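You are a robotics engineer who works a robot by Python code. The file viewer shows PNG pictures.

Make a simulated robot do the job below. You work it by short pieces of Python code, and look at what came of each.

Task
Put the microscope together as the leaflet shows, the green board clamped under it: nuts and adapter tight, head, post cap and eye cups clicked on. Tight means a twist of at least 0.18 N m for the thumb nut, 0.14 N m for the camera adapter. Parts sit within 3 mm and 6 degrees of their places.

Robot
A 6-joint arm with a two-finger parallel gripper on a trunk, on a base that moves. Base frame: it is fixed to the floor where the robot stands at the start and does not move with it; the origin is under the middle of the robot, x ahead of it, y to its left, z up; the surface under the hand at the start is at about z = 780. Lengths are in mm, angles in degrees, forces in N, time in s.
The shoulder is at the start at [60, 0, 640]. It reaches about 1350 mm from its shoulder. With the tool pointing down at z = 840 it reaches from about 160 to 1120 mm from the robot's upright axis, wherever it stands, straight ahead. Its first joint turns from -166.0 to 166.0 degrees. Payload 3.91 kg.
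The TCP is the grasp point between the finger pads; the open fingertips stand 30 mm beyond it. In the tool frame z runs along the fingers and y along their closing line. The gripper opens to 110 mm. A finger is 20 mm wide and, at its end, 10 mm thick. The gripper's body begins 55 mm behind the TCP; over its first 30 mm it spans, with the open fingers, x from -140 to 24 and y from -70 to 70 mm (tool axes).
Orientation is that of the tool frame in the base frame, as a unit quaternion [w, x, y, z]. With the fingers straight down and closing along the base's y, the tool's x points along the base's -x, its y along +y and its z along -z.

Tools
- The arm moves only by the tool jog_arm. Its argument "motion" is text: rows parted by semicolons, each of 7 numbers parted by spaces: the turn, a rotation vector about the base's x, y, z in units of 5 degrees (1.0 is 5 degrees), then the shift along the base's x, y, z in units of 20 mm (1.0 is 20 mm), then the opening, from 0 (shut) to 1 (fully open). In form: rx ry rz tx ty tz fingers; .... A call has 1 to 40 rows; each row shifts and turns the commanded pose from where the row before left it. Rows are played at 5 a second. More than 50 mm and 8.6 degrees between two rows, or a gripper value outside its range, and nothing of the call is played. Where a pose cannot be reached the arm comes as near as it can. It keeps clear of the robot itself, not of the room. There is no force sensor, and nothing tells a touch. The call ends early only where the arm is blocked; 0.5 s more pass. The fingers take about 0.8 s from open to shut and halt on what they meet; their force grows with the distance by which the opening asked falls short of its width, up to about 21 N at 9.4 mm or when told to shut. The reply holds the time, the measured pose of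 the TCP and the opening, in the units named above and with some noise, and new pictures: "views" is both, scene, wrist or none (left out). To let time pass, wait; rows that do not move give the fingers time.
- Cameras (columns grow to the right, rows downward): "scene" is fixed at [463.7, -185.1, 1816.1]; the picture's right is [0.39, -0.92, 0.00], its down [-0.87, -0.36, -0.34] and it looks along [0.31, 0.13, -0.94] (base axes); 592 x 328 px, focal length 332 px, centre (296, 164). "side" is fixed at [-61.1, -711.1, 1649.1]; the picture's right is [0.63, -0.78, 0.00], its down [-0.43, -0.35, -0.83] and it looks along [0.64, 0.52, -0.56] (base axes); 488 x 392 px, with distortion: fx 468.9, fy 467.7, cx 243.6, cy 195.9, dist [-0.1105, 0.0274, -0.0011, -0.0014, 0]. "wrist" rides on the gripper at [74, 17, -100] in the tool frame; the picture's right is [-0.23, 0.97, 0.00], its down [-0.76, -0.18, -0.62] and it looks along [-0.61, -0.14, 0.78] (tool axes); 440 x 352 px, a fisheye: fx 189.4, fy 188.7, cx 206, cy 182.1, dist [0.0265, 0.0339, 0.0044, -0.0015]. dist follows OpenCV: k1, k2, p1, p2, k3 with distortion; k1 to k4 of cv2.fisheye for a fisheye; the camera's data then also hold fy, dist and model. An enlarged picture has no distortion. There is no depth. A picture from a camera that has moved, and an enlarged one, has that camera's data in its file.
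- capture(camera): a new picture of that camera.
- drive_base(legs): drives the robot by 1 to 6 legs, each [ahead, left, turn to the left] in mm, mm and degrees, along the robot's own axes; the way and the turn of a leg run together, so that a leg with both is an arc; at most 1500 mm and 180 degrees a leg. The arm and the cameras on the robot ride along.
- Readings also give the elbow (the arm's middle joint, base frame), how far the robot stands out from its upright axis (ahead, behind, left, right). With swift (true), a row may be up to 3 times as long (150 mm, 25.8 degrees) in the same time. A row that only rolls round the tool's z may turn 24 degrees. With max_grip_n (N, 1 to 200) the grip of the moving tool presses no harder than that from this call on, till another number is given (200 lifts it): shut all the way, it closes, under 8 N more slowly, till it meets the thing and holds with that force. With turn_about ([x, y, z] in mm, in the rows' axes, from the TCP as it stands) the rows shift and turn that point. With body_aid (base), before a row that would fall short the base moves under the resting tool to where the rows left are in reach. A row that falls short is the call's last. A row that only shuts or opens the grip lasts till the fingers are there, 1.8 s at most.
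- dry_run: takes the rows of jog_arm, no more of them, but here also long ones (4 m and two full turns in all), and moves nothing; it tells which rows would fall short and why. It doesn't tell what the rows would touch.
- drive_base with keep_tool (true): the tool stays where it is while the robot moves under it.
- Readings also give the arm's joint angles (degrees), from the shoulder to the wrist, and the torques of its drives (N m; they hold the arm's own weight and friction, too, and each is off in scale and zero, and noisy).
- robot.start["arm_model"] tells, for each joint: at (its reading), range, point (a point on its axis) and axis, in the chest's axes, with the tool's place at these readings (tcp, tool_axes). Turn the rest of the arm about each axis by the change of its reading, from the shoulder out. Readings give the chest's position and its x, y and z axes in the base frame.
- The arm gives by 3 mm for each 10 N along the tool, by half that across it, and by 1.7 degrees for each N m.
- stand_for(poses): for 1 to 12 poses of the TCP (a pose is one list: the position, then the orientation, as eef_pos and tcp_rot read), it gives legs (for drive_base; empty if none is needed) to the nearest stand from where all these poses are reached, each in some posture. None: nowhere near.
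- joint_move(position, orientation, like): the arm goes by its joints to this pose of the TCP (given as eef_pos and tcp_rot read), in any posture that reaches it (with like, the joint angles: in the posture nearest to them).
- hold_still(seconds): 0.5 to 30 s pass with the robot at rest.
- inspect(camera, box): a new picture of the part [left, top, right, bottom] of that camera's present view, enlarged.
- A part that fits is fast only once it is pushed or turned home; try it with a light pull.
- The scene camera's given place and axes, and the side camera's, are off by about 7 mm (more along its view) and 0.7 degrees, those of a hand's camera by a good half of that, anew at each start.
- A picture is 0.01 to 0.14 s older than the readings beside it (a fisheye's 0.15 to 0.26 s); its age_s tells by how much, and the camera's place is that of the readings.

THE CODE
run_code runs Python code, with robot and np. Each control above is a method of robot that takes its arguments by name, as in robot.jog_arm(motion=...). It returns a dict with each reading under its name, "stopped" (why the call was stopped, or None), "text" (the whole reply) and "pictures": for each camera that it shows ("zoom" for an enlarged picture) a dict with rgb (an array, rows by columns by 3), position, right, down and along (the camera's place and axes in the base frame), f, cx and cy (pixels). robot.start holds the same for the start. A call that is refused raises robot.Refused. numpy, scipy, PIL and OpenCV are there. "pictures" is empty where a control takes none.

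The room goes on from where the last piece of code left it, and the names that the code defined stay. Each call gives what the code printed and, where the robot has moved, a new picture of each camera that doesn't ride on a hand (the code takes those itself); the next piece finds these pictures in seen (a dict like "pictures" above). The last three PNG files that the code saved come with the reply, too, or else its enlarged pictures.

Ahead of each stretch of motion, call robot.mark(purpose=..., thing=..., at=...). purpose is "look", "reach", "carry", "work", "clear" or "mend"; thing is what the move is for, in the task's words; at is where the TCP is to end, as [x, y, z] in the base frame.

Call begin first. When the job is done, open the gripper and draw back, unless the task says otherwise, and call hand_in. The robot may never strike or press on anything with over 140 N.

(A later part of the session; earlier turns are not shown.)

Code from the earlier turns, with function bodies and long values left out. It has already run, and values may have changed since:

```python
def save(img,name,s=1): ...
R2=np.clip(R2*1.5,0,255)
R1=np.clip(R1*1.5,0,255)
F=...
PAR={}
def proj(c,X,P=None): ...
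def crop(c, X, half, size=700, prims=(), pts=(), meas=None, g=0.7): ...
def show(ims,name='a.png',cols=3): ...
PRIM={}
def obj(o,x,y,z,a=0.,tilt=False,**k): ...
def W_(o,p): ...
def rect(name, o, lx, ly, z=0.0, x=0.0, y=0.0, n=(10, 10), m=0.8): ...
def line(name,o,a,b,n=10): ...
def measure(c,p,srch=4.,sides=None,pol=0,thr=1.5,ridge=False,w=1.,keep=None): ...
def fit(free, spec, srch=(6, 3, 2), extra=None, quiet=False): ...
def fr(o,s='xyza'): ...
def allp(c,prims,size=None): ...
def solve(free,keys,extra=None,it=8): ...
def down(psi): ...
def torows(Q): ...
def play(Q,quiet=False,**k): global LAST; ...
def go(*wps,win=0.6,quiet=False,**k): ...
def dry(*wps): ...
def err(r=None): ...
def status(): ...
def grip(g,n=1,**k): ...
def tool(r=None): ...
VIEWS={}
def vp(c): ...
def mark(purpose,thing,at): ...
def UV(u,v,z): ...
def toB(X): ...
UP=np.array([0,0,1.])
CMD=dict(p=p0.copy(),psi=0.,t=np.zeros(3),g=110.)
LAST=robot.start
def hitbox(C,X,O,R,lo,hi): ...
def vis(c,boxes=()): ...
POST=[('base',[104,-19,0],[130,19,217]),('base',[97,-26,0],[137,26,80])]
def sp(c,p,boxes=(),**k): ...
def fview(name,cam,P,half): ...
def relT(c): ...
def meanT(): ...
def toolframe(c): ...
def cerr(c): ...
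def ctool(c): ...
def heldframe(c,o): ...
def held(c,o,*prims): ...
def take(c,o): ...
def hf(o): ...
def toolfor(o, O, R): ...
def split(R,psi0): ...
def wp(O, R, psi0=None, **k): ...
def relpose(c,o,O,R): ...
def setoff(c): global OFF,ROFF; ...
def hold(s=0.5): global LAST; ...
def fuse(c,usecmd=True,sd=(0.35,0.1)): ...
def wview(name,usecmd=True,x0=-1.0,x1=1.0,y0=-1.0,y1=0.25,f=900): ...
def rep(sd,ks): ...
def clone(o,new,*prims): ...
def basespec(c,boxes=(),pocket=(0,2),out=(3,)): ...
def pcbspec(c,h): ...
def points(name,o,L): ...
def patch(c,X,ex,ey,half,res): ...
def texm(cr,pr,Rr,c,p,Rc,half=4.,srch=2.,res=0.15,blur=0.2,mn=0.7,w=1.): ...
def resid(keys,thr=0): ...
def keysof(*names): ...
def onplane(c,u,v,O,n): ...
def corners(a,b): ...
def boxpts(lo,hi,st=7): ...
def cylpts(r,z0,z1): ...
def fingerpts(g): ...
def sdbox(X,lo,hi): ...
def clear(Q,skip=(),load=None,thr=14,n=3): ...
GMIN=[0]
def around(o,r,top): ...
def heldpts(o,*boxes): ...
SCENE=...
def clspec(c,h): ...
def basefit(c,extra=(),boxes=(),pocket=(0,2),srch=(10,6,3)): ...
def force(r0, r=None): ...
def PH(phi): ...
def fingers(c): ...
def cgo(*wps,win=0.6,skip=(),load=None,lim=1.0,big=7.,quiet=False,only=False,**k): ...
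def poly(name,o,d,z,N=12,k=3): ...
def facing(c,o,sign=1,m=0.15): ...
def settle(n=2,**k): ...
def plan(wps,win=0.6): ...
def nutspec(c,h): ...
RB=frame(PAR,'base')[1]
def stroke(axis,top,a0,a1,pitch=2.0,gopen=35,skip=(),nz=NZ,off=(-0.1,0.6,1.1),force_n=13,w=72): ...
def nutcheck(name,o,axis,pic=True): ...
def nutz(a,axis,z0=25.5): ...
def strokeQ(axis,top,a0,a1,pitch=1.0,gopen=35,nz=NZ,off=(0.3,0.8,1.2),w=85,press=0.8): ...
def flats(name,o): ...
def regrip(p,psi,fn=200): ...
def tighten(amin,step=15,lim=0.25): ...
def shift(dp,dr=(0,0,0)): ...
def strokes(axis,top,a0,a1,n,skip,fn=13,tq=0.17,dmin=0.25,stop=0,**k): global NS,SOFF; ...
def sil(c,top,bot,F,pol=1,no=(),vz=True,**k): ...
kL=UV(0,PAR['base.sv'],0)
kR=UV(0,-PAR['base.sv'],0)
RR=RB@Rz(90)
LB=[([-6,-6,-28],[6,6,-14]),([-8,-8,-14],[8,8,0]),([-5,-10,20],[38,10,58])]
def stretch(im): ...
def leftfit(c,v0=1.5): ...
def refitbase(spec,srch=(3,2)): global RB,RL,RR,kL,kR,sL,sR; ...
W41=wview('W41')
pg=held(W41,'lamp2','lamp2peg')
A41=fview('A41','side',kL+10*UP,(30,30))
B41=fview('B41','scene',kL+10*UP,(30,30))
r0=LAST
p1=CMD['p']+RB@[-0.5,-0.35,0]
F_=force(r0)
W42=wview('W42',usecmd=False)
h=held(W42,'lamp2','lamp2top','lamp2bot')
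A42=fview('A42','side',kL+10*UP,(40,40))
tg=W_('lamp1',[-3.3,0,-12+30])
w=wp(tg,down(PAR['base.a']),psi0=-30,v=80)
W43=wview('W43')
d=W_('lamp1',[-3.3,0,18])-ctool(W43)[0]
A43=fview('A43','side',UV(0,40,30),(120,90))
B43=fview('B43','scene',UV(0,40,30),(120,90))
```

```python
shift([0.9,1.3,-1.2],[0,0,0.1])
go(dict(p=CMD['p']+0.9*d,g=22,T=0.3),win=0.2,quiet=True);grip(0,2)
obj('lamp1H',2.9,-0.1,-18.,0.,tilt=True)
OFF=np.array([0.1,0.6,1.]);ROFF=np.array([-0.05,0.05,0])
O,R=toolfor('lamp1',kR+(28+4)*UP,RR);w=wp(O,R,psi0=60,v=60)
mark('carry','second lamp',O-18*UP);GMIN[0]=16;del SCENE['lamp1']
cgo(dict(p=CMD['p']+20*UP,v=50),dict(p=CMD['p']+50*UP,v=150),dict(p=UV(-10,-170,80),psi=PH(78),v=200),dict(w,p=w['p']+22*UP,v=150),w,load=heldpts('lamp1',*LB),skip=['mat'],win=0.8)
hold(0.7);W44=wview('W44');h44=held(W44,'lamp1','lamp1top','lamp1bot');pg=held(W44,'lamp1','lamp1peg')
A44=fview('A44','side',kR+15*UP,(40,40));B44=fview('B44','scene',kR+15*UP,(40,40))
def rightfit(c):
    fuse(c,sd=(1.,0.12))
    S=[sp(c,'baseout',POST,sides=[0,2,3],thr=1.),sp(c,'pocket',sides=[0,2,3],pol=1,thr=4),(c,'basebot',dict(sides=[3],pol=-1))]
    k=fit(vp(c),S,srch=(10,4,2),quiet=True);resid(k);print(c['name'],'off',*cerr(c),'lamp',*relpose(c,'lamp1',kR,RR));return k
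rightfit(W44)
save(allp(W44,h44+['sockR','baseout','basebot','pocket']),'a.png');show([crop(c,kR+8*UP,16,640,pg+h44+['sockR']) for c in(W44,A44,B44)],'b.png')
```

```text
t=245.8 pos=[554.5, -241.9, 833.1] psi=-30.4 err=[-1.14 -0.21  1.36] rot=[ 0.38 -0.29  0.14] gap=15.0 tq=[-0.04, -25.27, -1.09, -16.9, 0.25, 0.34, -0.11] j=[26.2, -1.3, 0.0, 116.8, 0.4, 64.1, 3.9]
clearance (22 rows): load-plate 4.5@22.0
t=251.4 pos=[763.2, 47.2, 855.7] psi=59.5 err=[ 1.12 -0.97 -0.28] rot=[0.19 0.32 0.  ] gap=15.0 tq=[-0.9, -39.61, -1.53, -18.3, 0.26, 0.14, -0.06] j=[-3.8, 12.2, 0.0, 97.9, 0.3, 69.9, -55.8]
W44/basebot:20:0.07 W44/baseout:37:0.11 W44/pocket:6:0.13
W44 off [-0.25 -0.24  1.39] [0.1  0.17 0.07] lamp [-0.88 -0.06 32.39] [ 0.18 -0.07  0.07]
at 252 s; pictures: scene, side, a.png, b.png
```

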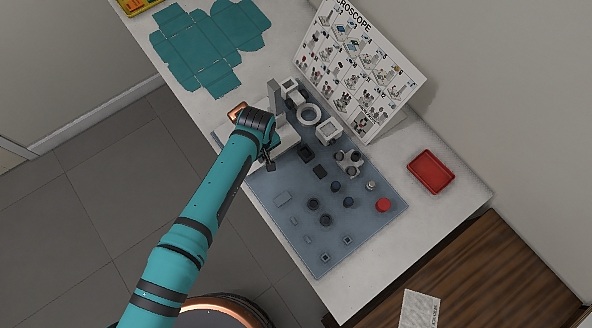

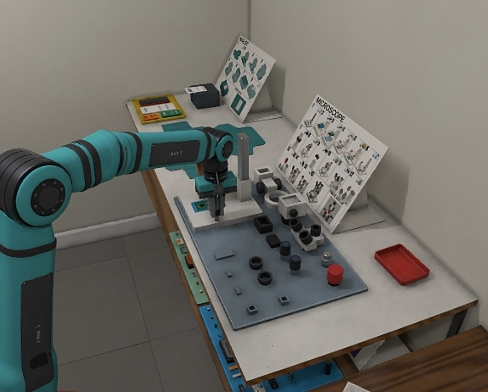

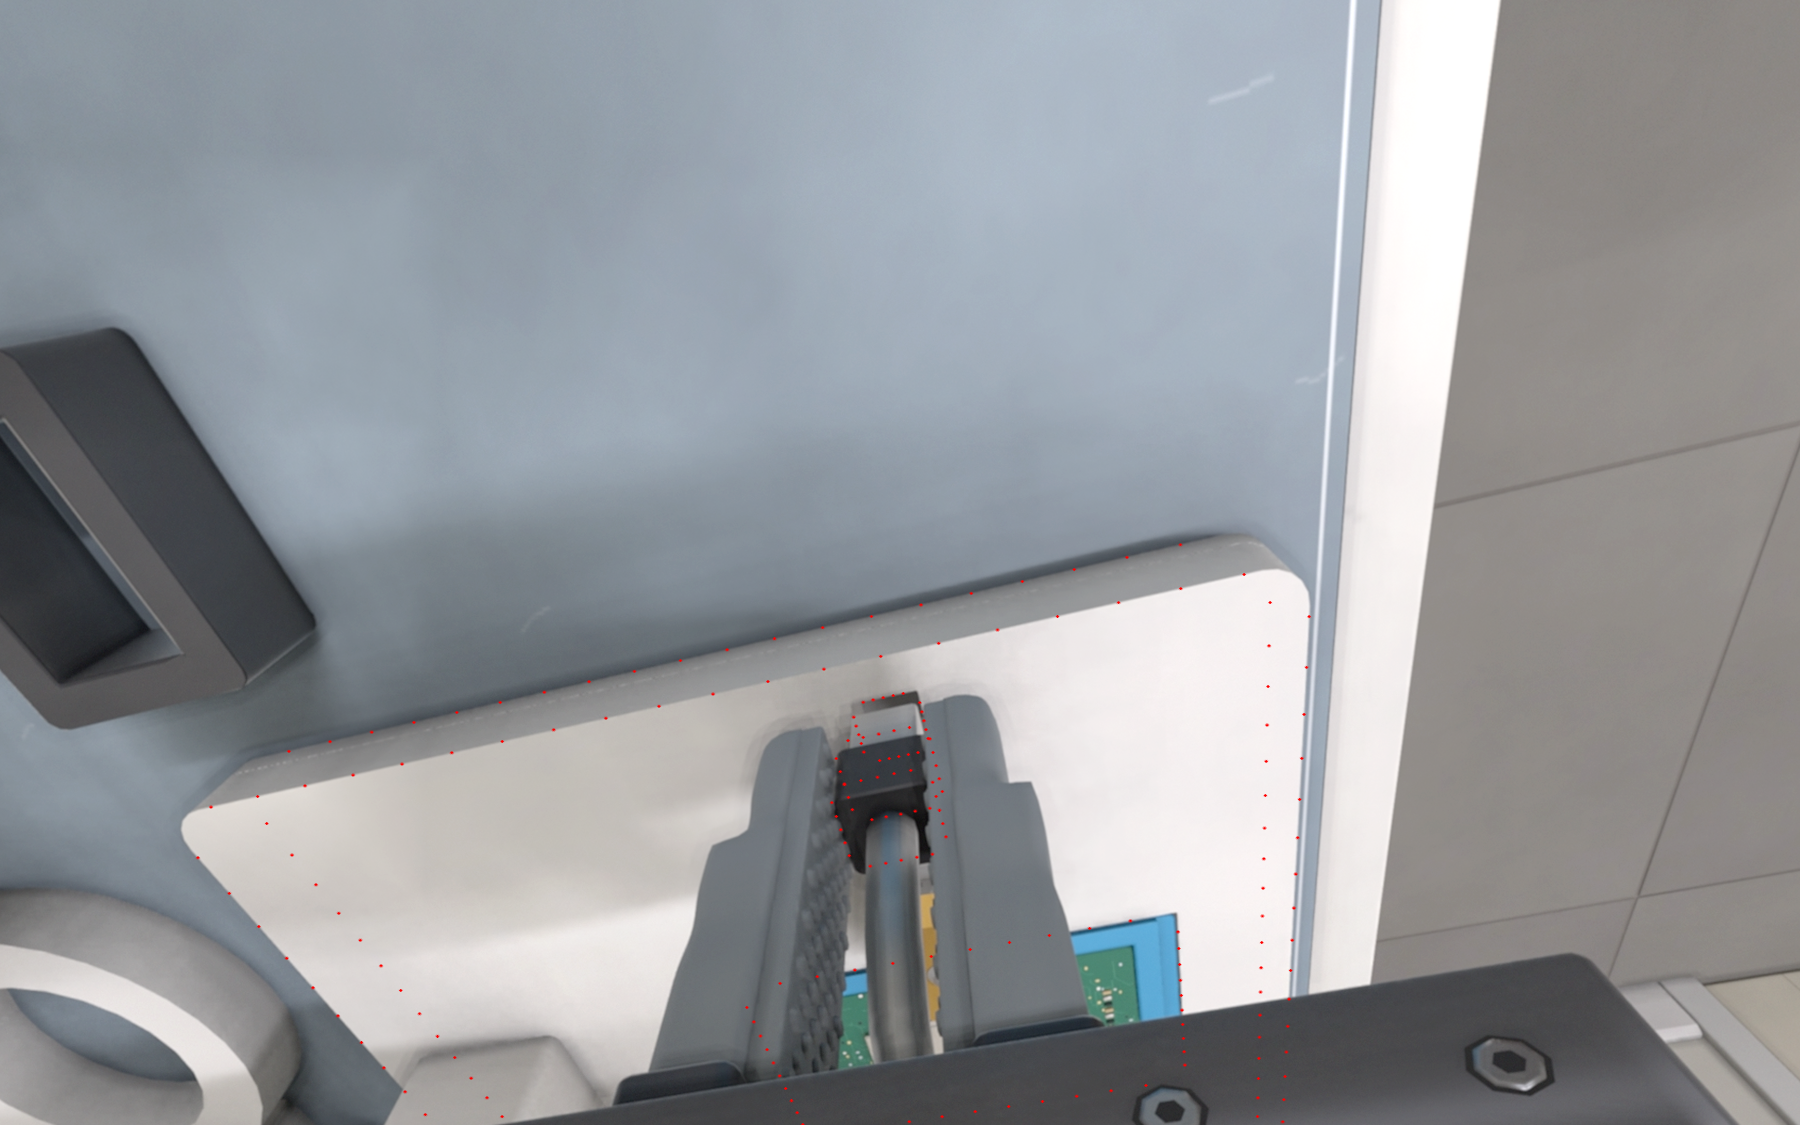

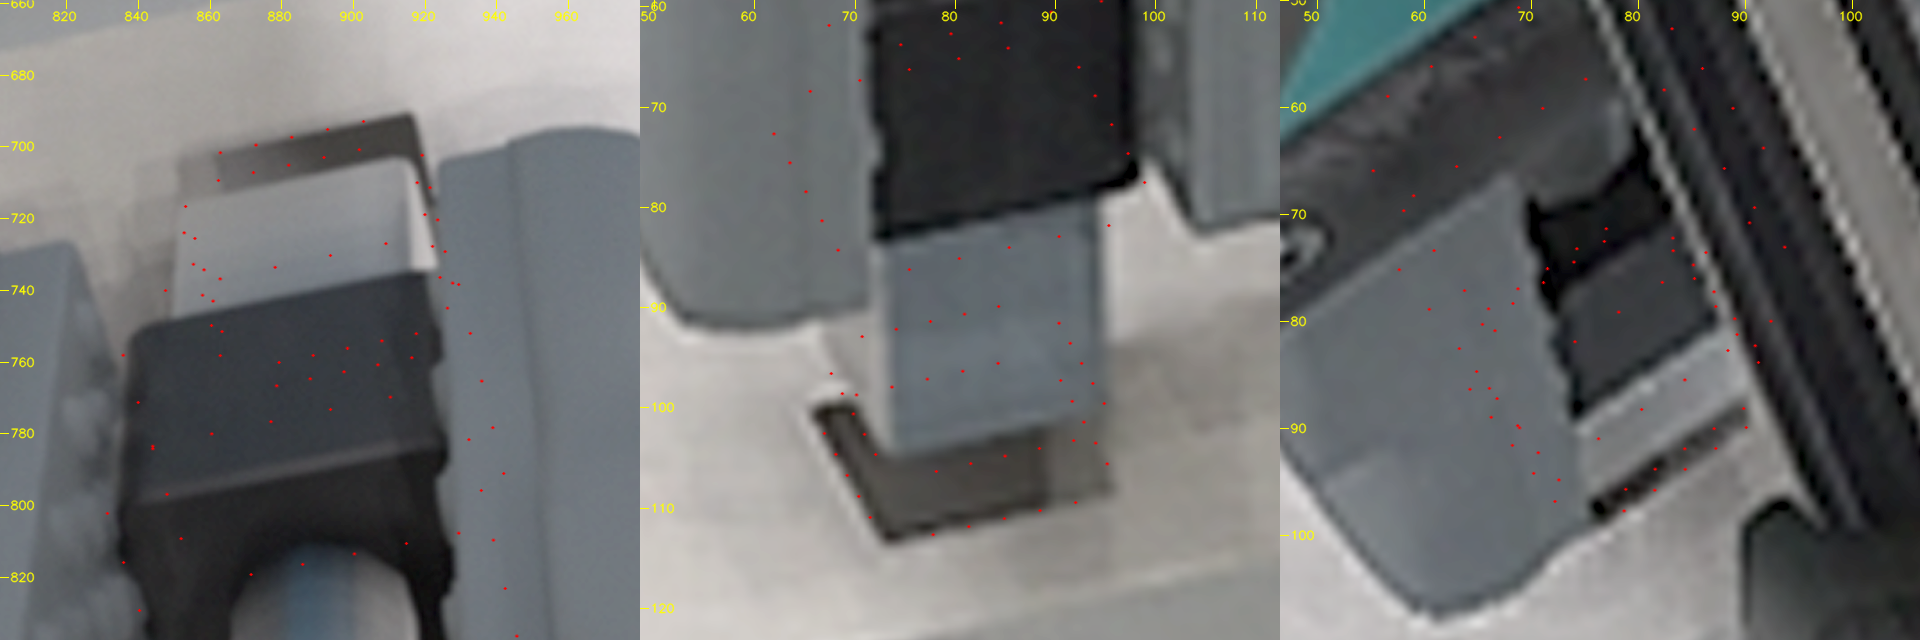

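```python
import inspect as _i
print(status())
print(CMD)
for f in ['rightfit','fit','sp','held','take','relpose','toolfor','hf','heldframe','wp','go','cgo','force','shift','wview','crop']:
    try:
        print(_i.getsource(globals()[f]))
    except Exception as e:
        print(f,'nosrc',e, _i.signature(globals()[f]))
print(PAR['lamp1H'], PAR.get('lamp2H'))
print(pg)
```

```text
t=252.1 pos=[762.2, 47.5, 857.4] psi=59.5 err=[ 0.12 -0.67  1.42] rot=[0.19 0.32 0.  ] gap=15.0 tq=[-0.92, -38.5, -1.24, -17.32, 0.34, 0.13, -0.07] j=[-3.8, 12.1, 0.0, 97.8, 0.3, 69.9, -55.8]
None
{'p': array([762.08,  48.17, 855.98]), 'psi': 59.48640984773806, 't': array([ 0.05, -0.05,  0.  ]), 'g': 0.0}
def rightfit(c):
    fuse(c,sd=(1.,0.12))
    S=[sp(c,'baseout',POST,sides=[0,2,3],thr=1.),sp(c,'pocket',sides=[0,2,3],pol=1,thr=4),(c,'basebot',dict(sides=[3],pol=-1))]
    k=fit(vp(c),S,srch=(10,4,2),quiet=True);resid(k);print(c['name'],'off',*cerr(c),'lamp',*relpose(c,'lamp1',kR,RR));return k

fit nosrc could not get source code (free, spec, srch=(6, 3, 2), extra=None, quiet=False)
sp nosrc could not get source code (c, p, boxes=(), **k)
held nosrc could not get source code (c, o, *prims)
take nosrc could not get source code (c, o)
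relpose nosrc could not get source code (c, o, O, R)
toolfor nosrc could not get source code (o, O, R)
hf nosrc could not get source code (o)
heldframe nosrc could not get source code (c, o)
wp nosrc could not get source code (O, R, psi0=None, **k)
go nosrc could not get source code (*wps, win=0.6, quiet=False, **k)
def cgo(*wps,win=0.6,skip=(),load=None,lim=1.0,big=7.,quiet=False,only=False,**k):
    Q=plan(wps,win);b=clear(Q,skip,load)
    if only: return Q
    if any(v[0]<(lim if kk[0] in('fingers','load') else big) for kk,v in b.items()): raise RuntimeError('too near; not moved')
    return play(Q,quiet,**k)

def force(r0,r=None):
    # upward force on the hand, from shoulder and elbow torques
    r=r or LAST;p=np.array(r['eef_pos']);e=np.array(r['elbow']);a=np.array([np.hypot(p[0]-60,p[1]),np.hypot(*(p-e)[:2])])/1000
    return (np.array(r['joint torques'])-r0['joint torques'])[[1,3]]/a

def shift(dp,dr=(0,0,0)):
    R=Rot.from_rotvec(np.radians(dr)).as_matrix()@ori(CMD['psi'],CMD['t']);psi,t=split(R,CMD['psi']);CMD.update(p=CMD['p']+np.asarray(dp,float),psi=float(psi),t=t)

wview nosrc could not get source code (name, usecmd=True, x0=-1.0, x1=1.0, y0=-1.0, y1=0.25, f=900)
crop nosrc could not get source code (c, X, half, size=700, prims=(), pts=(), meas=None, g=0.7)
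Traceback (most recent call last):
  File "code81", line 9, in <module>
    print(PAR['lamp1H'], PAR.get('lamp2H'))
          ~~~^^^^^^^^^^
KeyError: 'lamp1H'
at 252 s; pictures: none, as the robot has not moved
```

```python
W44=VIEWS['W44'];A44=VIEWS['A44'];B44=VIEWS['B44']
vl=held(W44,'lamp1','lamp1vl')
P=UV(*toB(kR)[:2],4)
show([crop(W44,P,14,prims=pg+['sockR']),crop(W44,P,14),crop(A44,P,20,prims=pg+['sockR']),crop(A44,P,20),crop(B44,P,20,prims=pg+['sockR']),crop(B44,P,20)],'a.png',2)
import dis
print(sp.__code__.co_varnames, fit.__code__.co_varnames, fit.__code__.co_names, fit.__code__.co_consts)
print(PRIM['lamp1peg'], PRIM['lamp1peg'](PAR))
```

```text
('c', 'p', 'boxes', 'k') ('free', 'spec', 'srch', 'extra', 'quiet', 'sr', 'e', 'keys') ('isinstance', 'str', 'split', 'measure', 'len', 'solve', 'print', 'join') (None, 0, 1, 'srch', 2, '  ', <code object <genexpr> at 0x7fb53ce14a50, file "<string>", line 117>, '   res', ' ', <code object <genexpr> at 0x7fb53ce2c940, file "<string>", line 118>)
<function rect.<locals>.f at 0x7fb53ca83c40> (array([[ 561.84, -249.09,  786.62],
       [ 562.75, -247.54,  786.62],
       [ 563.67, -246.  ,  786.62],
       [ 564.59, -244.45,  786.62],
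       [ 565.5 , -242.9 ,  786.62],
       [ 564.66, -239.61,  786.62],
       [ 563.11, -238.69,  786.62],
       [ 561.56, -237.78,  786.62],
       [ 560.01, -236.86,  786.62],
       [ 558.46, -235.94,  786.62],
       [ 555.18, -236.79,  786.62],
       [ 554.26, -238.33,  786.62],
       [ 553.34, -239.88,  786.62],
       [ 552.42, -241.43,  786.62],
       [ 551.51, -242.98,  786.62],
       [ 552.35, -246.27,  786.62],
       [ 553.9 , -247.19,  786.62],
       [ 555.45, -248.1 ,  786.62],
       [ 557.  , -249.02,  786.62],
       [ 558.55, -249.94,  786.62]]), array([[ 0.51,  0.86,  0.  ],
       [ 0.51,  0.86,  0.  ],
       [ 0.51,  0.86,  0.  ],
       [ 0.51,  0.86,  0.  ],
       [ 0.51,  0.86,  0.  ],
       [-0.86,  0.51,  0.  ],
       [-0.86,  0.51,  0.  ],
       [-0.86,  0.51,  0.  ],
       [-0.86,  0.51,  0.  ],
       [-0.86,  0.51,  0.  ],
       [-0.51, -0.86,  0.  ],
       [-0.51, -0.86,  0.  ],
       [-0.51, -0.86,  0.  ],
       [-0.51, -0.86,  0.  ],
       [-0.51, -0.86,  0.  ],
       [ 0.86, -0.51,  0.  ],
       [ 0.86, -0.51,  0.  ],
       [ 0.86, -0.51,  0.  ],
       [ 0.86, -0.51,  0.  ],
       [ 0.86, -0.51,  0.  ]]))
at 252 s; pictures: none, as the robot has not moved
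```

View /tmp/a.png

```text
The path /tmp/a.png does not exist. Please provide a valid path.
```

```python
import os
print(os.getcwd(), os.listdir('.')[:30])
from PIL import Image
im=Image.open('a.png');print(im.size)
show([crop(W44,P,14,prims=pg+['sockR']),crop(A44,P,20,prims=pg+['sockR'],size=600),crop(B44,P,20,prims=pg+['sockR'],size=600)],'a.png',3)
print(Image.open('a.png').size)
```

```text
/workdir/runs/start0 ['now.json', '.link', '.new', 'a.png', '.mark', 'c.png', '.shown', 'printed.txt', 'pics', 'b.png']
(1400, 2100)
(2100, 700)
at 252 s; pictures: none, as the robot has not moved
```

```python
_show0=show
def show(ims,name='a.png',cols=3):
    _show0(ims,name,cols)
    im=Image.open(name)
    if max(im.size)>1900:
        s=1900/max(im.size);im.resize((int(im.size[0]*s),int(im.size[1]*s)),Image.LANCZOS).save(name)
show([crop(W44,P,14,prims=pg+['sockR'],size=600),crop(A44,P,20,prims=pg+['sockR'],size=600),crop(B44,P,20,prims=pg+['sockR'],size=600),crop(W44,P,14,size=600),crop(A44,P,20,size=600),crop(B44,P,20,size=600)],'a.png',3)
```

```text
at 252 s; pictures: a.png
```

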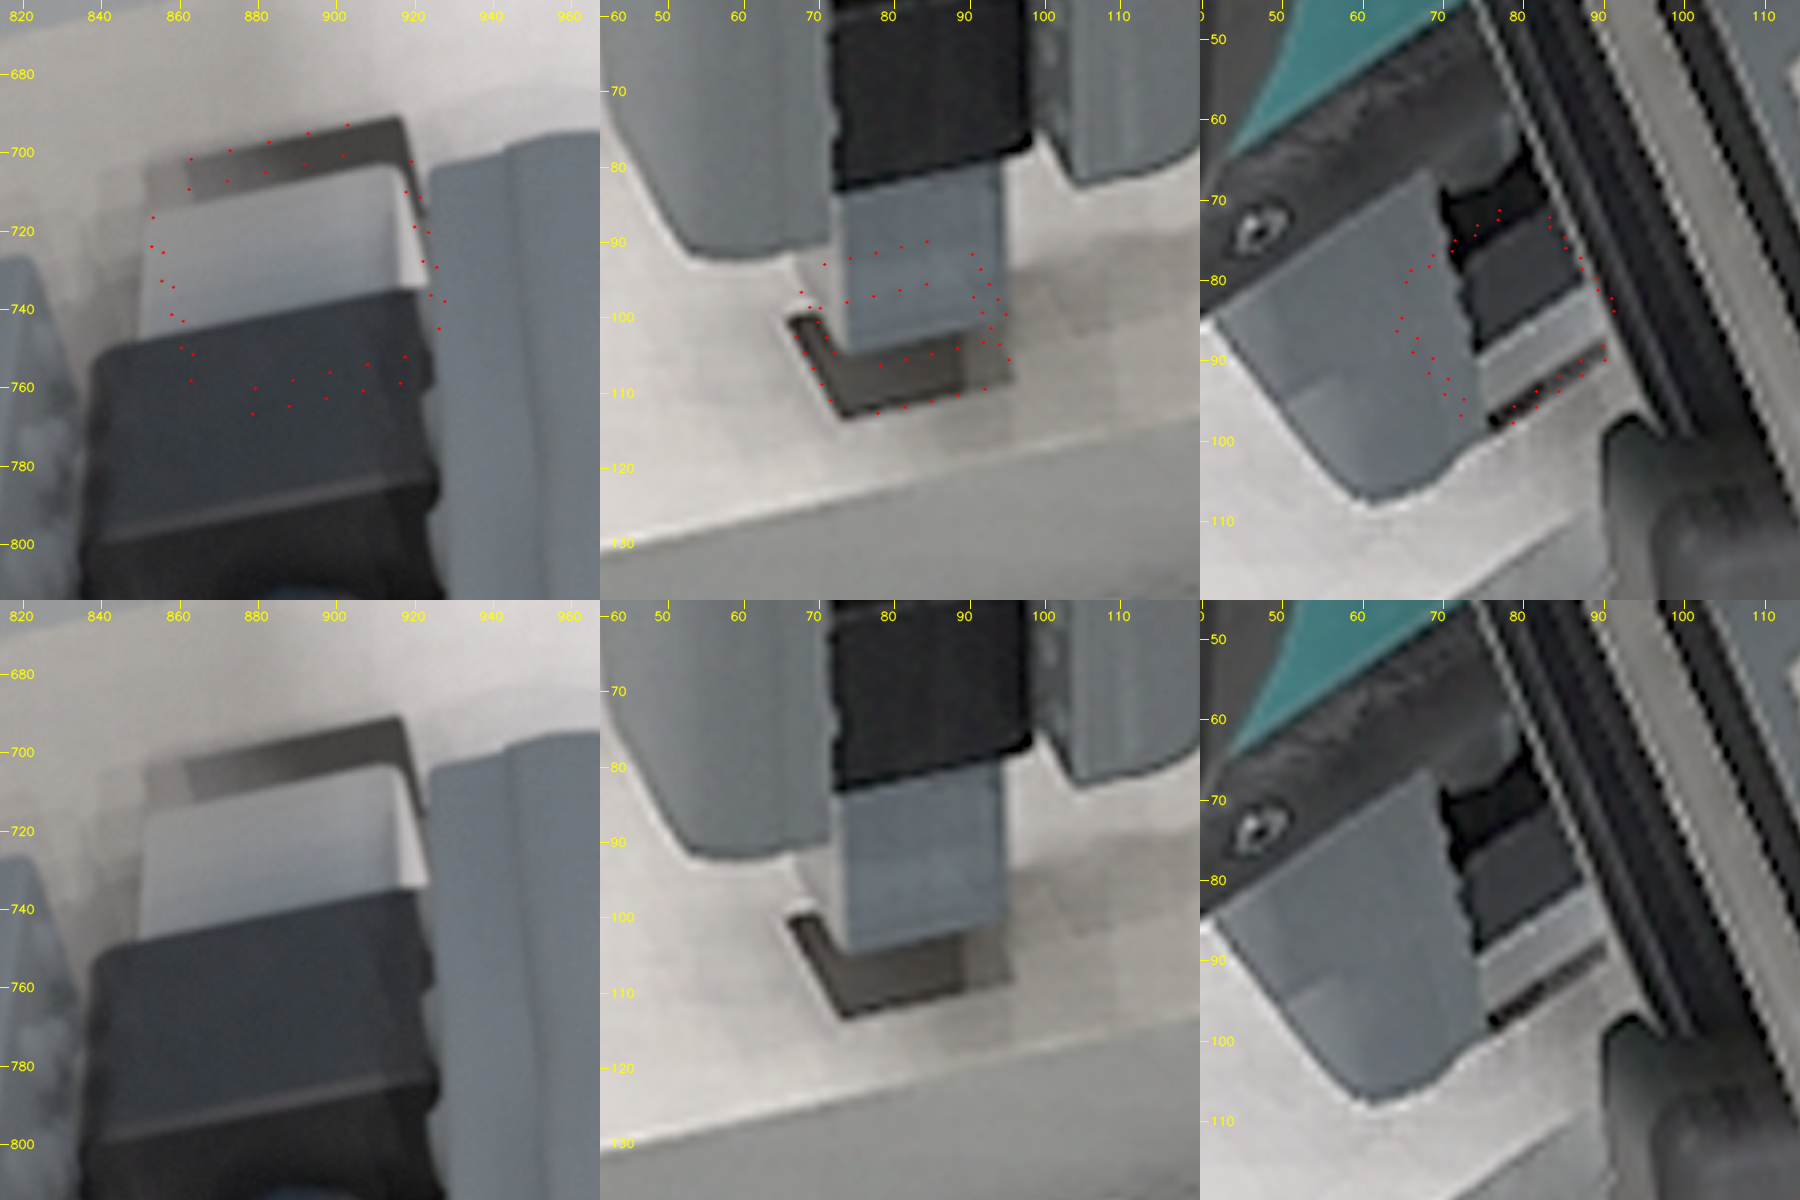

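```python
O,R=heldframe(W44,'lamp1')
print(O,R.round(2))
obj('pw',*O,a=np.degrees(np.arctan2(R[1,0],R[0,0])))
rect('pwbot','pw',12,12,z=-28.04,n=(7,7),m=0.75)
for i,(sx,sy) in enumerate([(1,1),(-1,1),(-1,-1),(1,-1)]):
    line('pwv%d'%i,'pw',(6*sx,6*sy,-27),(6*sx,6*sy,-16),n=7)
    print(i,toB(W_('pw',(6*sx,6*sy,-28))).round(1))
X,N=PRIM['pwbot'](PAR)[:2]
for s in range(4): print(s,(RB.T@N[s*7]).round(1))
X,N=PRIM['sockR'](PAR)[:2]
for s in range(4): print('sock',s,(RB.T@N[s*len(N)//4]).round(1))
print(vp(A44),vp(B44))
for i in range(4):
    print(i,[proj(c,W_('pw',(6*sx,6*sy,-28))).round(1) for c in (W44,A44,B44) for (sx,sy) in [[(1,1),(-1,1),(-1,-1),(1,-1)][i]]])
```

```text
Traceback (most recent call last):
  File "code86", line 1, in <module>
    O,R=heldframe(W44,'lamp1')
    ^^^
TypeError: cannot unpack non-iterable function object
at 252 s; pictures: none, as the robot has not moved
```

```python
O,R=heldframe(W44,'lamp1')(PAR)
print(O,R.round(2))
obj('pw',*O,a=np.degrees(np.arctan2(R[1,0],R[0,0])))
rect('pwbot','pw',12,12,z=-28.04,n=(7,7),m=0.75)
for i,(sx,sy) in enumerate([(1,1),(-1,1),(-1,-1),(1,-1)]):
    line('pwv%d'%i,'pw',(6*sx,6*sy,-27),(6*sx,6*sy,-16),n=7)
    print(i,toB(W_('pw',(6*sx,6*sy,-28))).round(1))
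X,N=PRIM['pwbot'](PAR)[:2]
for s in range(4): print(s,(RB.T@N[s*7]).round(1))
X,N=PRIM['sockR'](PAR)[:2]
for s in range(4): print('sock',s,(RB.T@N[s*len(N)//4]).round(1))
print(vp(A44),vp(B44))
for i in range(4):
    print(i,[proj(c,W_('pw',(6*sx,6*sy,-28))).round(1) for c in (W44,A44,B44) for (sx,sy) in [[(1,1),(-1,1),(-1,-1),(1,-1)][i]]])
print([PRIM['pwv%d'%i](PAR)[1][0] for i in range(4)])
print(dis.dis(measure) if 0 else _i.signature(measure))
```

```text
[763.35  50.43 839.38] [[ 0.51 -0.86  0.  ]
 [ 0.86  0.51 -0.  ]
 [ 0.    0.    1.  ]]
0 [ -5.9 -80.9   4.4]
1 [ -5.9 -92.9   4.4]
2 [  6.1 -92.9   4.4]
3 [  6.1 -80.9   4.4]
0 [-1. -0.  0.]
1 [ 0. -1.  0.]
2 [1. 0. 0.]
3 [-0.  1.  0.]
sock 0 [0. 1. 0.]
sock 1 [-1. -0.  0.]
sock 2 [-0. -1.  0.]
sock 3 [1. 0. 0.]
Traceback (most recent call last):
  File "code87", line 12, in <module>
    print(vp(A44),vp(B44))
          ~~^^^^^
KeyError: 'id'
at 252 s; pictures: none, as the robot has not moved
```

```python
S=[sp(W44,'pwbot',sides=[1],pol=-1,thr=3),sp(A44,'pwbot',sides=[0,1],pol=-1,thr=3),sp(B44,'pwbot',sides=[1],pol=-1,thr=3)]
k=fit(fr('pw','xyz'),S,srch=(5,2,2));resid(k)
print(toB(W_('pw',(0,0,-28.04))),toB(kR))
k=fit([],[sp(A44,'sockR',sides=[1,2],pol=1,thr=3),sp(B44,'sockR',sides=[2],pol=1,thr=3),sp(W44,'sockR',sides=[2,3],pol=1,thr=3)],srch=(2,));resid(k)
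pp=['pwbot','sockR']+['pwv%d'%i for i in range(4)]
show([crop(W44,P,14,prims=pp,size=600),crop(A44,P,20,prims=pp,size=600),crop(B44,P,20,prims=pp,size=600)],'a.png',3)
```

```text
pw.x=763.54(17.75)  pw.y=50.32(26.42)  pw.z=839.46(28.05)
   res A44/pwbot:6:0.07
A44/pwbot:6:0.07
[  0.28 -86.9    4.43] [ -0.   -86.03   0.  ]
Traceback (most recent call last):
  File "code88", line 4, in <module>
    k=fit([],[sp(A44,'sockR',sides=[1,2],pol=1,thr=3),sp(B44,'sockR',sides=[2],pol=1,thr=3),sp(W44,'sockR',sides=[2,3],pol=1,thr=3)],srch=(2,));resid(k)
IndexError: too many indices for array: array is 1-dimensional, but 2 were indexed
at 252 s; pictures: none, as the robot has not moved
```

```python
print(sp(W44,'pwbot',sides=[1],pol=-1,thr=3)[1:], list(W44.keys()), list(A44.keys()))
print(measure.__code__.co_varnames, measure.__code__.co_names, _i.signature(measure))
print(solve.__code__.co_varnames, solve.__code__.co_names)
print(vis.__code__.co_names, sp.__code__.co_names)
for s in range(4):
    for c in (W44,A44,B44):
        try:
            e=measure(c,'pwbot',srch=5,sides=[s],pol=-1,thr=3); print(s,c['name'],len(e) if e is not None else None, type(e))
        except Exception as ex: print(ex)
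```

```text
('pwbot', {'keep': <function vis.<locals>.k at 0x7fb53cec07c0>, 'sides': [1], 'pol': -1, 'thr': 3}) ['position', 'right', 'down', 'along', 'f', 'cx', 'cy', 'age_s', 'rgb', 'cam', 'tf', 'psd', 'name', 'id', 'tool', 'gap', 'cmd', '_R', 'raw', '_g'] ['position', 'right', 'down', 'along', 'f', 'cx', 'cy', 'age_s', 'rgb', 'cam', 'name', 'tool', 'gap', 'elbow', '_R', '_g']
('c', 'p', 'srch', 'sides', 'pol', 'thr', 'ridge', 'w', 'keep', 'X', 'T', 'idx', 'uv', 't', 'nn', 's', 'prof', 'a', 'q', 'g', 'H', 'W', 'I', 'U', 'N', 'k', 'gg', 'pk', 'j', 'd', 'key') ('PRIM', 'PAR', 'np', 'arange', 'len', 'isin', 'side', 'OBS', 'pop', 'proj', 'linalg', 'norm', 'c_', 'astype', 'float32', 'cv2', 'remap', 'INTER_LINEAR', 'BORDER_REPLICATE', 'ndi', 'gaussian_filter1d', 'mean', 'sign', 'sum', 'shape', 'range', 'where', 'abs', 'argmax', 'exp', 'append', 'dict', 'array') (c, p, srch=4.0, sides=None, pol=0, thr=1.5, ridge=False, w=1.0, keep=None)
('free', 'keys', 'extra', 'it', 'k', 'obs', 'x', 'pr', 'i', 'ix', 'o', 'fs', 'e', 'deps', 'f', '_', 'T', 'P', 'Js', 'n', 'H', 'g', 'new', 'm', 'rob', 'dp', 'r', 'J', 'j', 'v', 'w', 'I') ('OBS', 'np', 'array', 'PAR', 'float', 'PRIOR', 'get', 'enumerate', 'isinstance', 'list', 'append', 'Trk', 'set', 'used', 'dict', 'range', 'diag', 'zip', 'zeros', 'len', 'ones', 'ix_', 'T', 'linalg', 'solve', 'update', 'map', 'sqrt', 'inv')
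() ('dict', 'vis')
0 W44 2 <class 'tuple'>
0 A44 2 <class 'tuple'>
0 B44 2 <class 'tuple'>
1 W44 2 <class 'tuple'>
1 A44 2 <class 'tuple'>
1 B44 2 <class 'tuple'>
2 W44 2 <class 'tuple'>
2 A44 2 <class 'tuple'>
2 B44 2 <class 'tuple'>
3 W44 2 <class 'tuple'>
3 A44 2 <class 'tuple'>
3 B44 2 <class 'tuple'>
at 252 s; pictures: none, as the robot has not moved
```

```python
S=[(W44,'pwbot',dict(sides=[1],pol=-1,thr=3)),(A44,'pwbot',dict(sides=[0,1],pol=-1,thr=3)),(B44,'pwbot',dict(sides=[1],pol=-1,thr=3))]
for s in range(4):
    for c in (W44,A44,B44):
        e=measure(c,'pwbot',srch=5,sides=[s],pol=-1,thr=3); print(s,c['name'],e[1] if np.size(e[1])<3 else np.shape(e[1]), e[0] if isinstance(e[0],str) else np.shape(e[0]))
k=fit(fr('pw','xyz'),S,srch=(5,2,2));resid(k)
print(toB(W_('pw',(0,0,-28.04))),toB(kR))
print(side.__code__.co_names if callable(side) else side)
pp=['pwbot','sockR']+['pwv%d'%i for i in range(4)]
show([crop(W44,P,14,prims=pp,size=600),crop(A44,P,20,prims=pp,size=600),crop(B44,P,20,prims=pp,size=600)],'a.png',3)
```

```text
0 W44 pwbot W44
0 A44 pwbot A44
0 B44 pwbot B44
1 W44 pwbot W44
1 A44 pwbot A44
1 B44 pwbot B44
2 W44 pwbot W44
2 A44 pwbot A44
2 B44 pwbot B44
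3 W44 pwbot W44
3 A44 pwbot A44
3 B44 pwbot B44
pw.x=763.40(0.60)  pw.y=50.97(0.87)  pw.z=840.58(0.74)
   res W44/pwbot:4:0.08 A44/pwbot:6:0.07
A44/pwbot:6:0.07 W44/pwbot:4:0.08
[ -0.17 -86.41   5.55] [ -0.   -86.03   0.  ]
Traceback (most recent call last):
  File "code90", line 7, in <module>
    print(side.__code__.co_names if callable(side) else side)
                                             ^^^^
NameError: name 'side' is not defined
at 252 s; pictures: none, as the robot has not moved
```

```python
print(getattr(PRIM['pwbot'],'side',None))
pp=['pwbot','sockR']+['pwv%d'%i for i in range(4)]
show([crop(W44,P,14,prims=pp,size=600,meas=k),crop(A44,P,20,prims=pp,size=600,meas=k),crop(B44,P,20,prims=pp,size=600,meas=k)],'a.png',3)
```

```text
[0 0 0 0 0 0 0 1 1 1 1 1 1 1 2 2 2 2 2 2 2 3 3 3 3 3 3 3]
at 252 s; pictures: a.png
```

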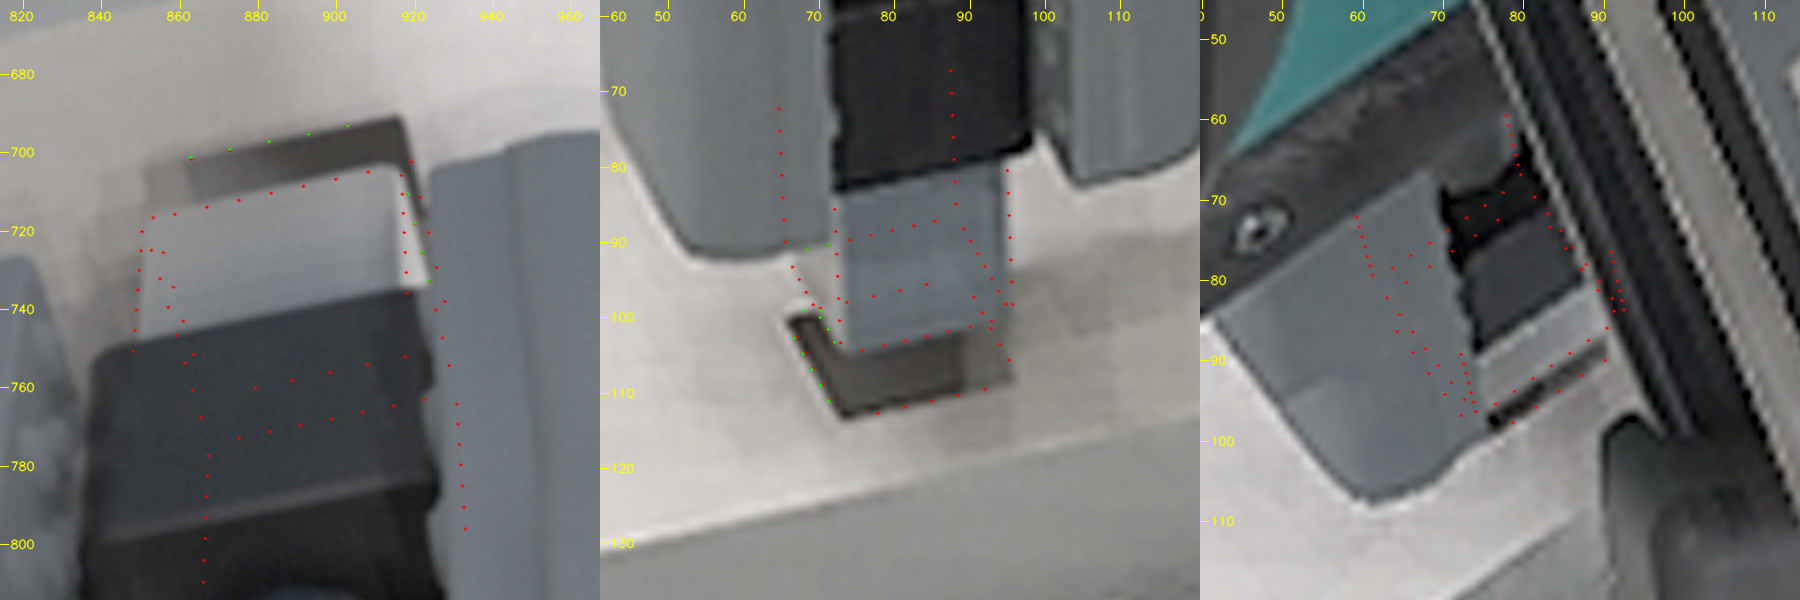

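```python
S=[(W44,'pwbot',dict(sides=[1,2],pol=-1,thr=3)),(A44,'pwbot',dict(sides=[1,2],pol=-1,thr=3)),(B44,'pwbot',dict(sides=[2],pol=-1,thr=3))]
k=fit(fr('pw','xyz'),S,srch=(3,2,2));resid(k)
print(toB(W_('pw',(0,0,-28.04))),toB(kR))
obj('sk',*kR,a=PAR['pw.a']);rect('skr','sk',12.47,12.47,n=(7,7),m=0.7)
for c,sd in ((A44,[1,2]),(W44,[1,2])):
    k2=fit(fr('sk','xy'),[(c,'skr',dict(sides=sd,pol=1,thr=3))],srch=(2,2));print(c['name'],toB(W_('sk',(0,0,0))))
k2=fit(['sk.y'],[(B44,'skr',dict(sides=[2],pol=1,thr=3))],srch=(1.5,1.5));print(toB(W_('sk',(0,0,0))))
show([crop(W44,P,14,prims=pp,size=600,meas=k),crop(A44,P,20,prims=pp,size=600,meas=k),crop(B44,P,20,prims=pp,size=600,meas=k)],'a.png',3)
```

```text
pw.x=763.24(0.11)  pw.y=50.72(0.11)  pw.z=840.68(0.26)
   res W44/pwbot:11:0.06 A44/pwbot:10:0.04 B44/pwbot:7:0.02
A44/pwbot:10:0.04 B44/pwbot:7:0.02 W44/pwbot:11:0.06
[ -0.18 -86.71   5.65] [ -0.   -86.03   0.  ]
sk.x=763.54(0.16)  sk.y=51.15(0.20)
   res A44/skr:14:0.02
A44 [ -0.14 -86.18   0.  ]
sk.x=763.66(0.07)  sk.y=51.24(0.06)
   res W44/skr:10:0.16
W44 [ -0.08 -86.05   0.  ]
sk.y=51.31(0.18)
   res B44/skr:7:0.03
[ -0.11 -85.99   0.  ]
at 252 s; pictures: a.png
```

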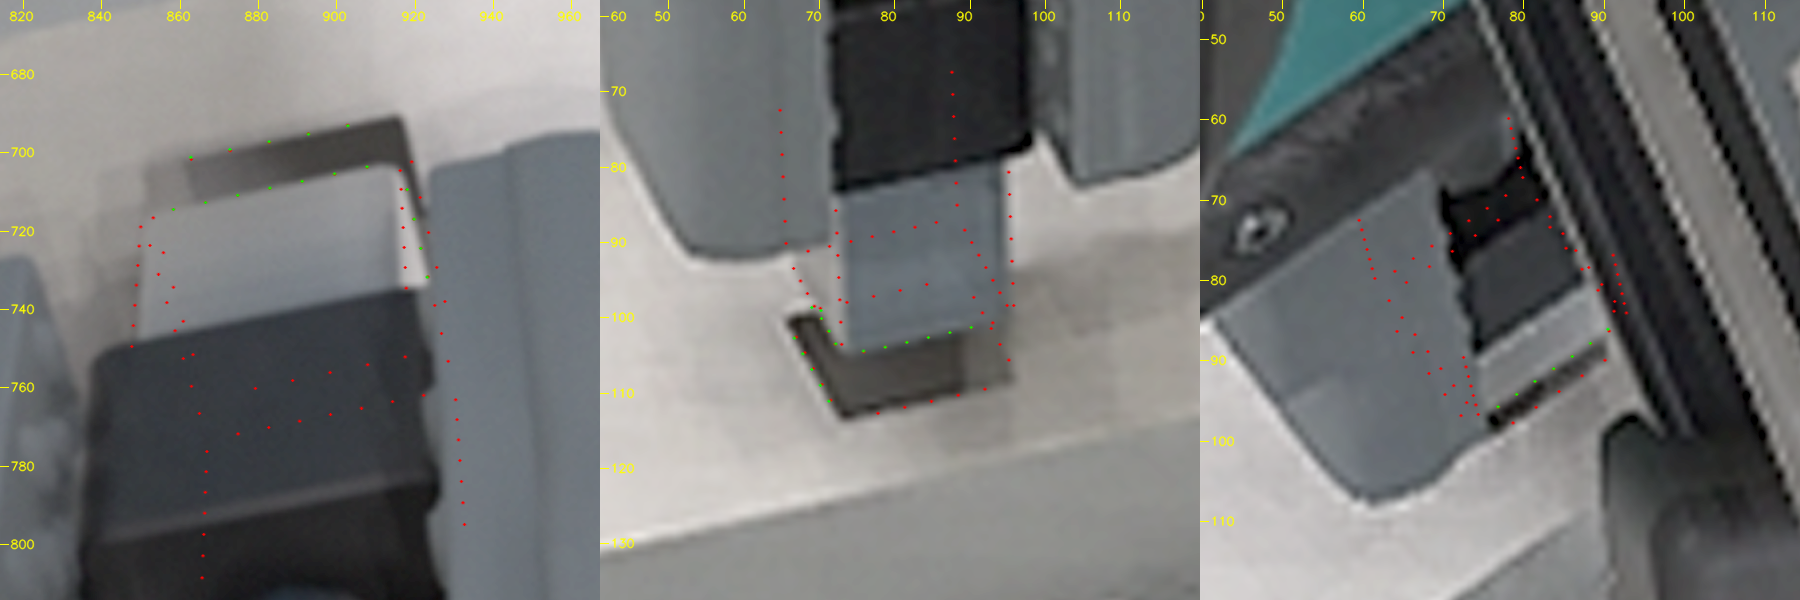

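```python
d=RB@np.array([0.08,0.65,-4.2])
go(dict(p=CMD['p']+d,v=15,s=1));r0=hold(0.6)
W45=wview('W45');A45=fview('A45','side',P,(40,40));B45=fview('B45','scene',P,(40,40))
rightfit(W45)
PAR['pw.z']-=4.2;PAR['pw.x']+=d[0];PAR['pw.y']+=d[1]
pp=['pwbot','sockR']
show([crop(W45,P,14,prims=pp,size=600),crop(A45,P,20,prims=pp,size=600),crop(B45,P,20,prims=pp,size=600)],'a.png',3)
```

```text
t=253.4 pos=[763.1, 48.8, 854.4] psi=59.5 err=[0.62 0.11 2.62] rot=[0.19 0.32 0.  ] gap=15.0 tq=[-1.42, -38.76, -1.29, -17.96, 0.27, 0.0, -0.05] j=[-3.9, 12.3, 0.0, 98.1, 0.3, 69.5, -55.8]
W45/basebot:20:0.08 W45/baseout:38:0.12 W45/pocket:7:0.14
W45 off [-0.46 -0.1   1.35] [0.12 0.2  0.09] lamp [-0.21  0.12 28.15] [ 0.21 -0.07  0.09]
at 254 s; pictures: scene, side, a.png
```

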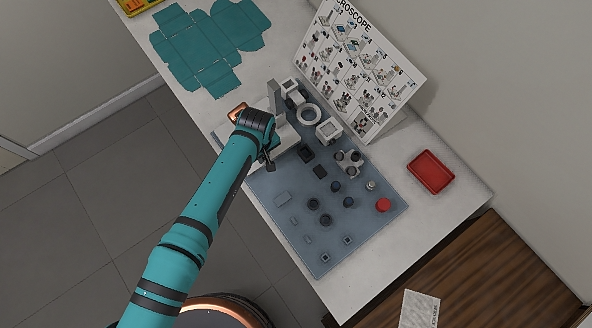

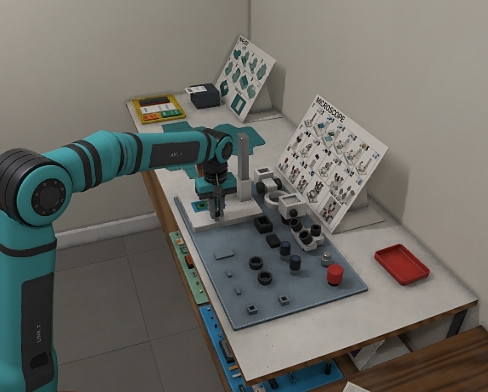

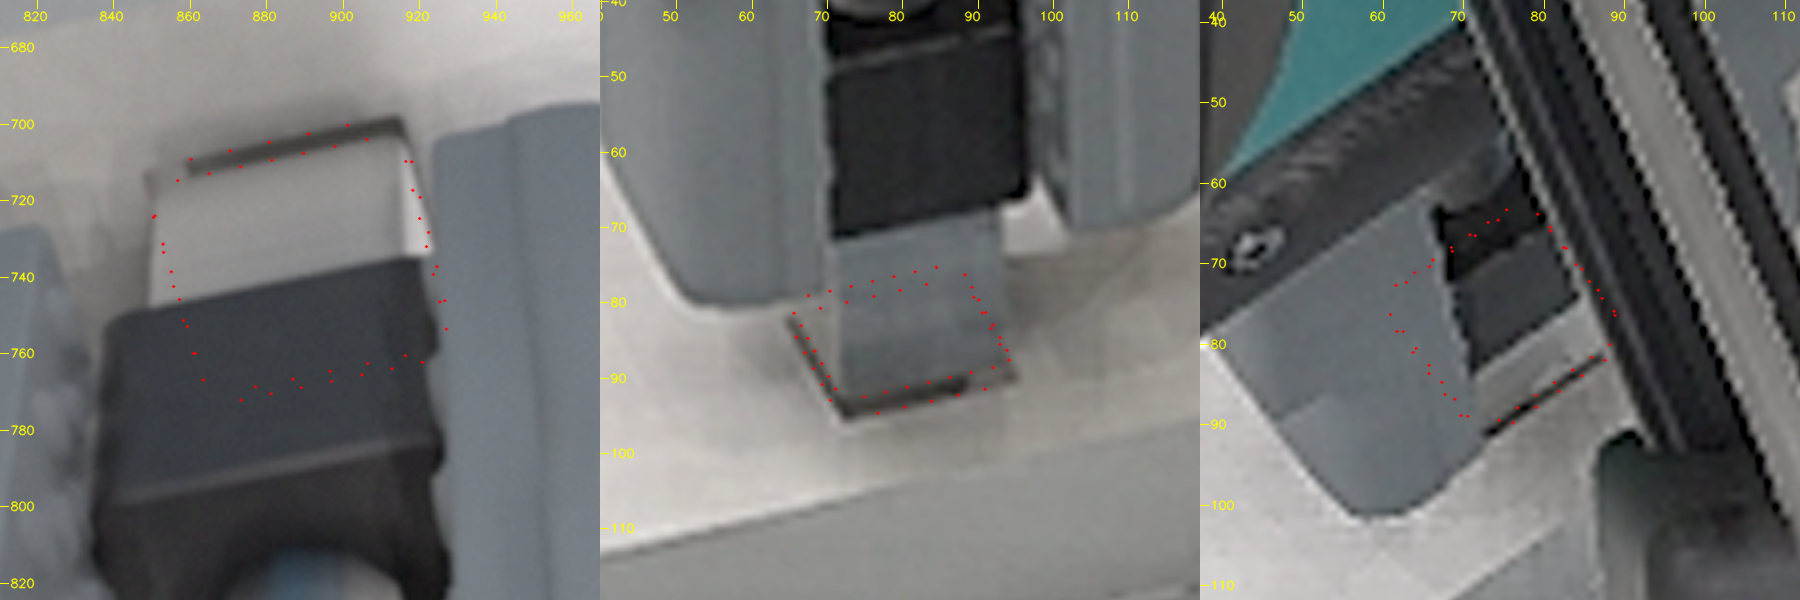

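```python
r1=go(dict(p=CMD['p']+[0,0,-4.8],v=15,s=1));F=force(r0);print(F)
if F.mean()<4:
    r2=go(dict(p=CMD['p']+[0,0,-10.5],v=25,s=1));print(force(r0))
A46=fview('A46','side',P,(40,40));W46=wview('W46')
show([crop(W46,P,24,size=600),crop(A46,P,30,size=600)],'a.png',3)
```

```text
t=255.3 pos=[761.5, 47.2, 847.6] psi=59.5 err=[-0.98 -1.49  0.62] rot=[0.4  0.18 0.1 ] gap=15.0 tq=[-0.22, -38.28, -0.92, -17.51, 0.1, 0.11, -0.05] j=[-3.8, 12.4, 0.0, 98.6, 0.3, 68.9, -55.8]
Traceback (most recent call last):
  File "code94", line 1, in <module>
    r1=go(dict(p=CMD['p']+[0,0,-4.8],v=15,s=1));F=force(r0);print(F)
                                                  ~~~~~^^^^
  File "code42", line 5, in force
    return (np.array(r['joint torques'])-r0['joint torques'])[[1,3]]/a
                                         ~~^^^^^^^^^^^^^^^^^
TypeError: 'NoneType' object is not subscriptable
at 255 s; pictures: scene, side
```

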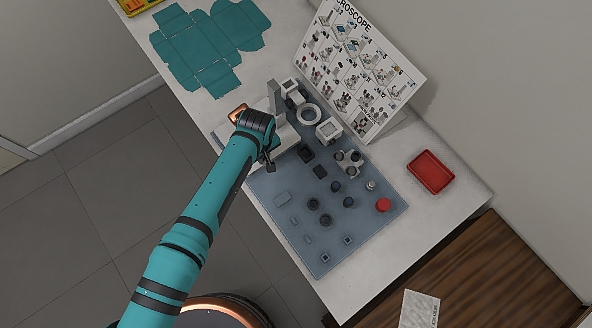

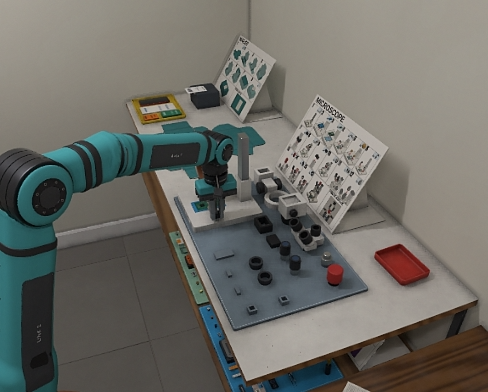

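```python
r0=dict(LAST)
go(dict(p=CMD['p']+[0,0,-10.5],v=25,s=1));print(force(r0))
A46=fview('A46','side',P,(40,40));W46=wview('W46')
show([crop(W46,P,24,size=600),crop(A46,P,30,size=600)],'a.png',3)
```

```text
t=256.6 pos=[762.3, 47.4, 838.6] psi=59.5 err=[-0.18 -1.29  2.12] rot=[0.21 0.06 0.  ] gap=15.0 tq=[-0.39, -38.83, -1.57, -16.89, 0.1, 0.19, -0.19] j=[-3.8, 12.6, 0.0, 99.2, 0.3, 68.0, -55.9]
[-0.78  1.17]
at 257 s; pictures: scene, side, a.png
```

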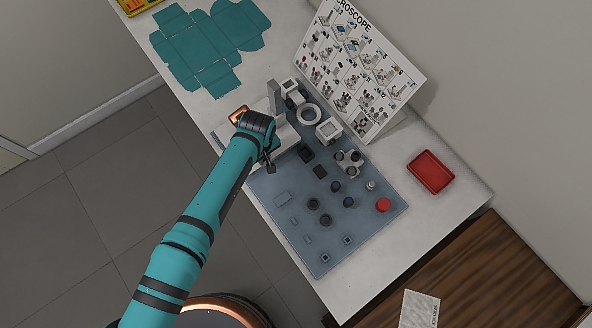

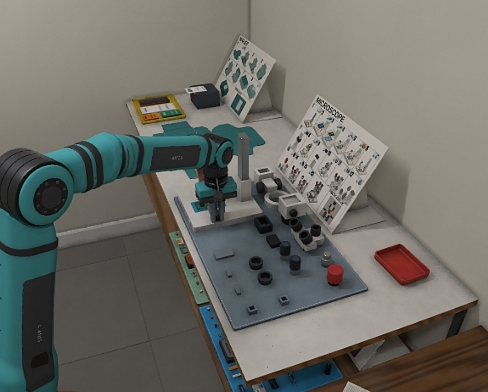

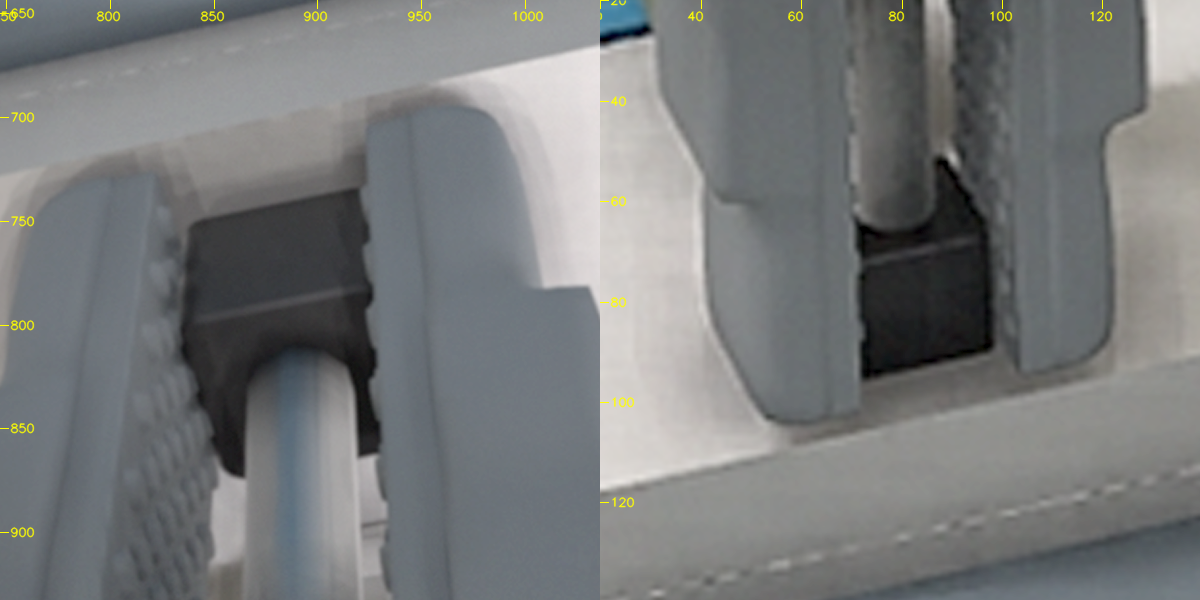

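```python
print(R1.shape,R2.shape)
def lf(R,row,col,s=2.0):
    ys=[(130,510),(515,890),(895,1275)][row];x0=int(col*288+20 if R.shape[1]<1600 else 0)
    return R[ys[0]:ys[1]]
im=np.vstack([R1[515:1275]])
save(im,'a.png')
save(R2[515:1275],'b.png')
```

```text
(1300, 1800, 3) (1300, 1800, 3)
at 257 s; pictures: a.png, b.png
```

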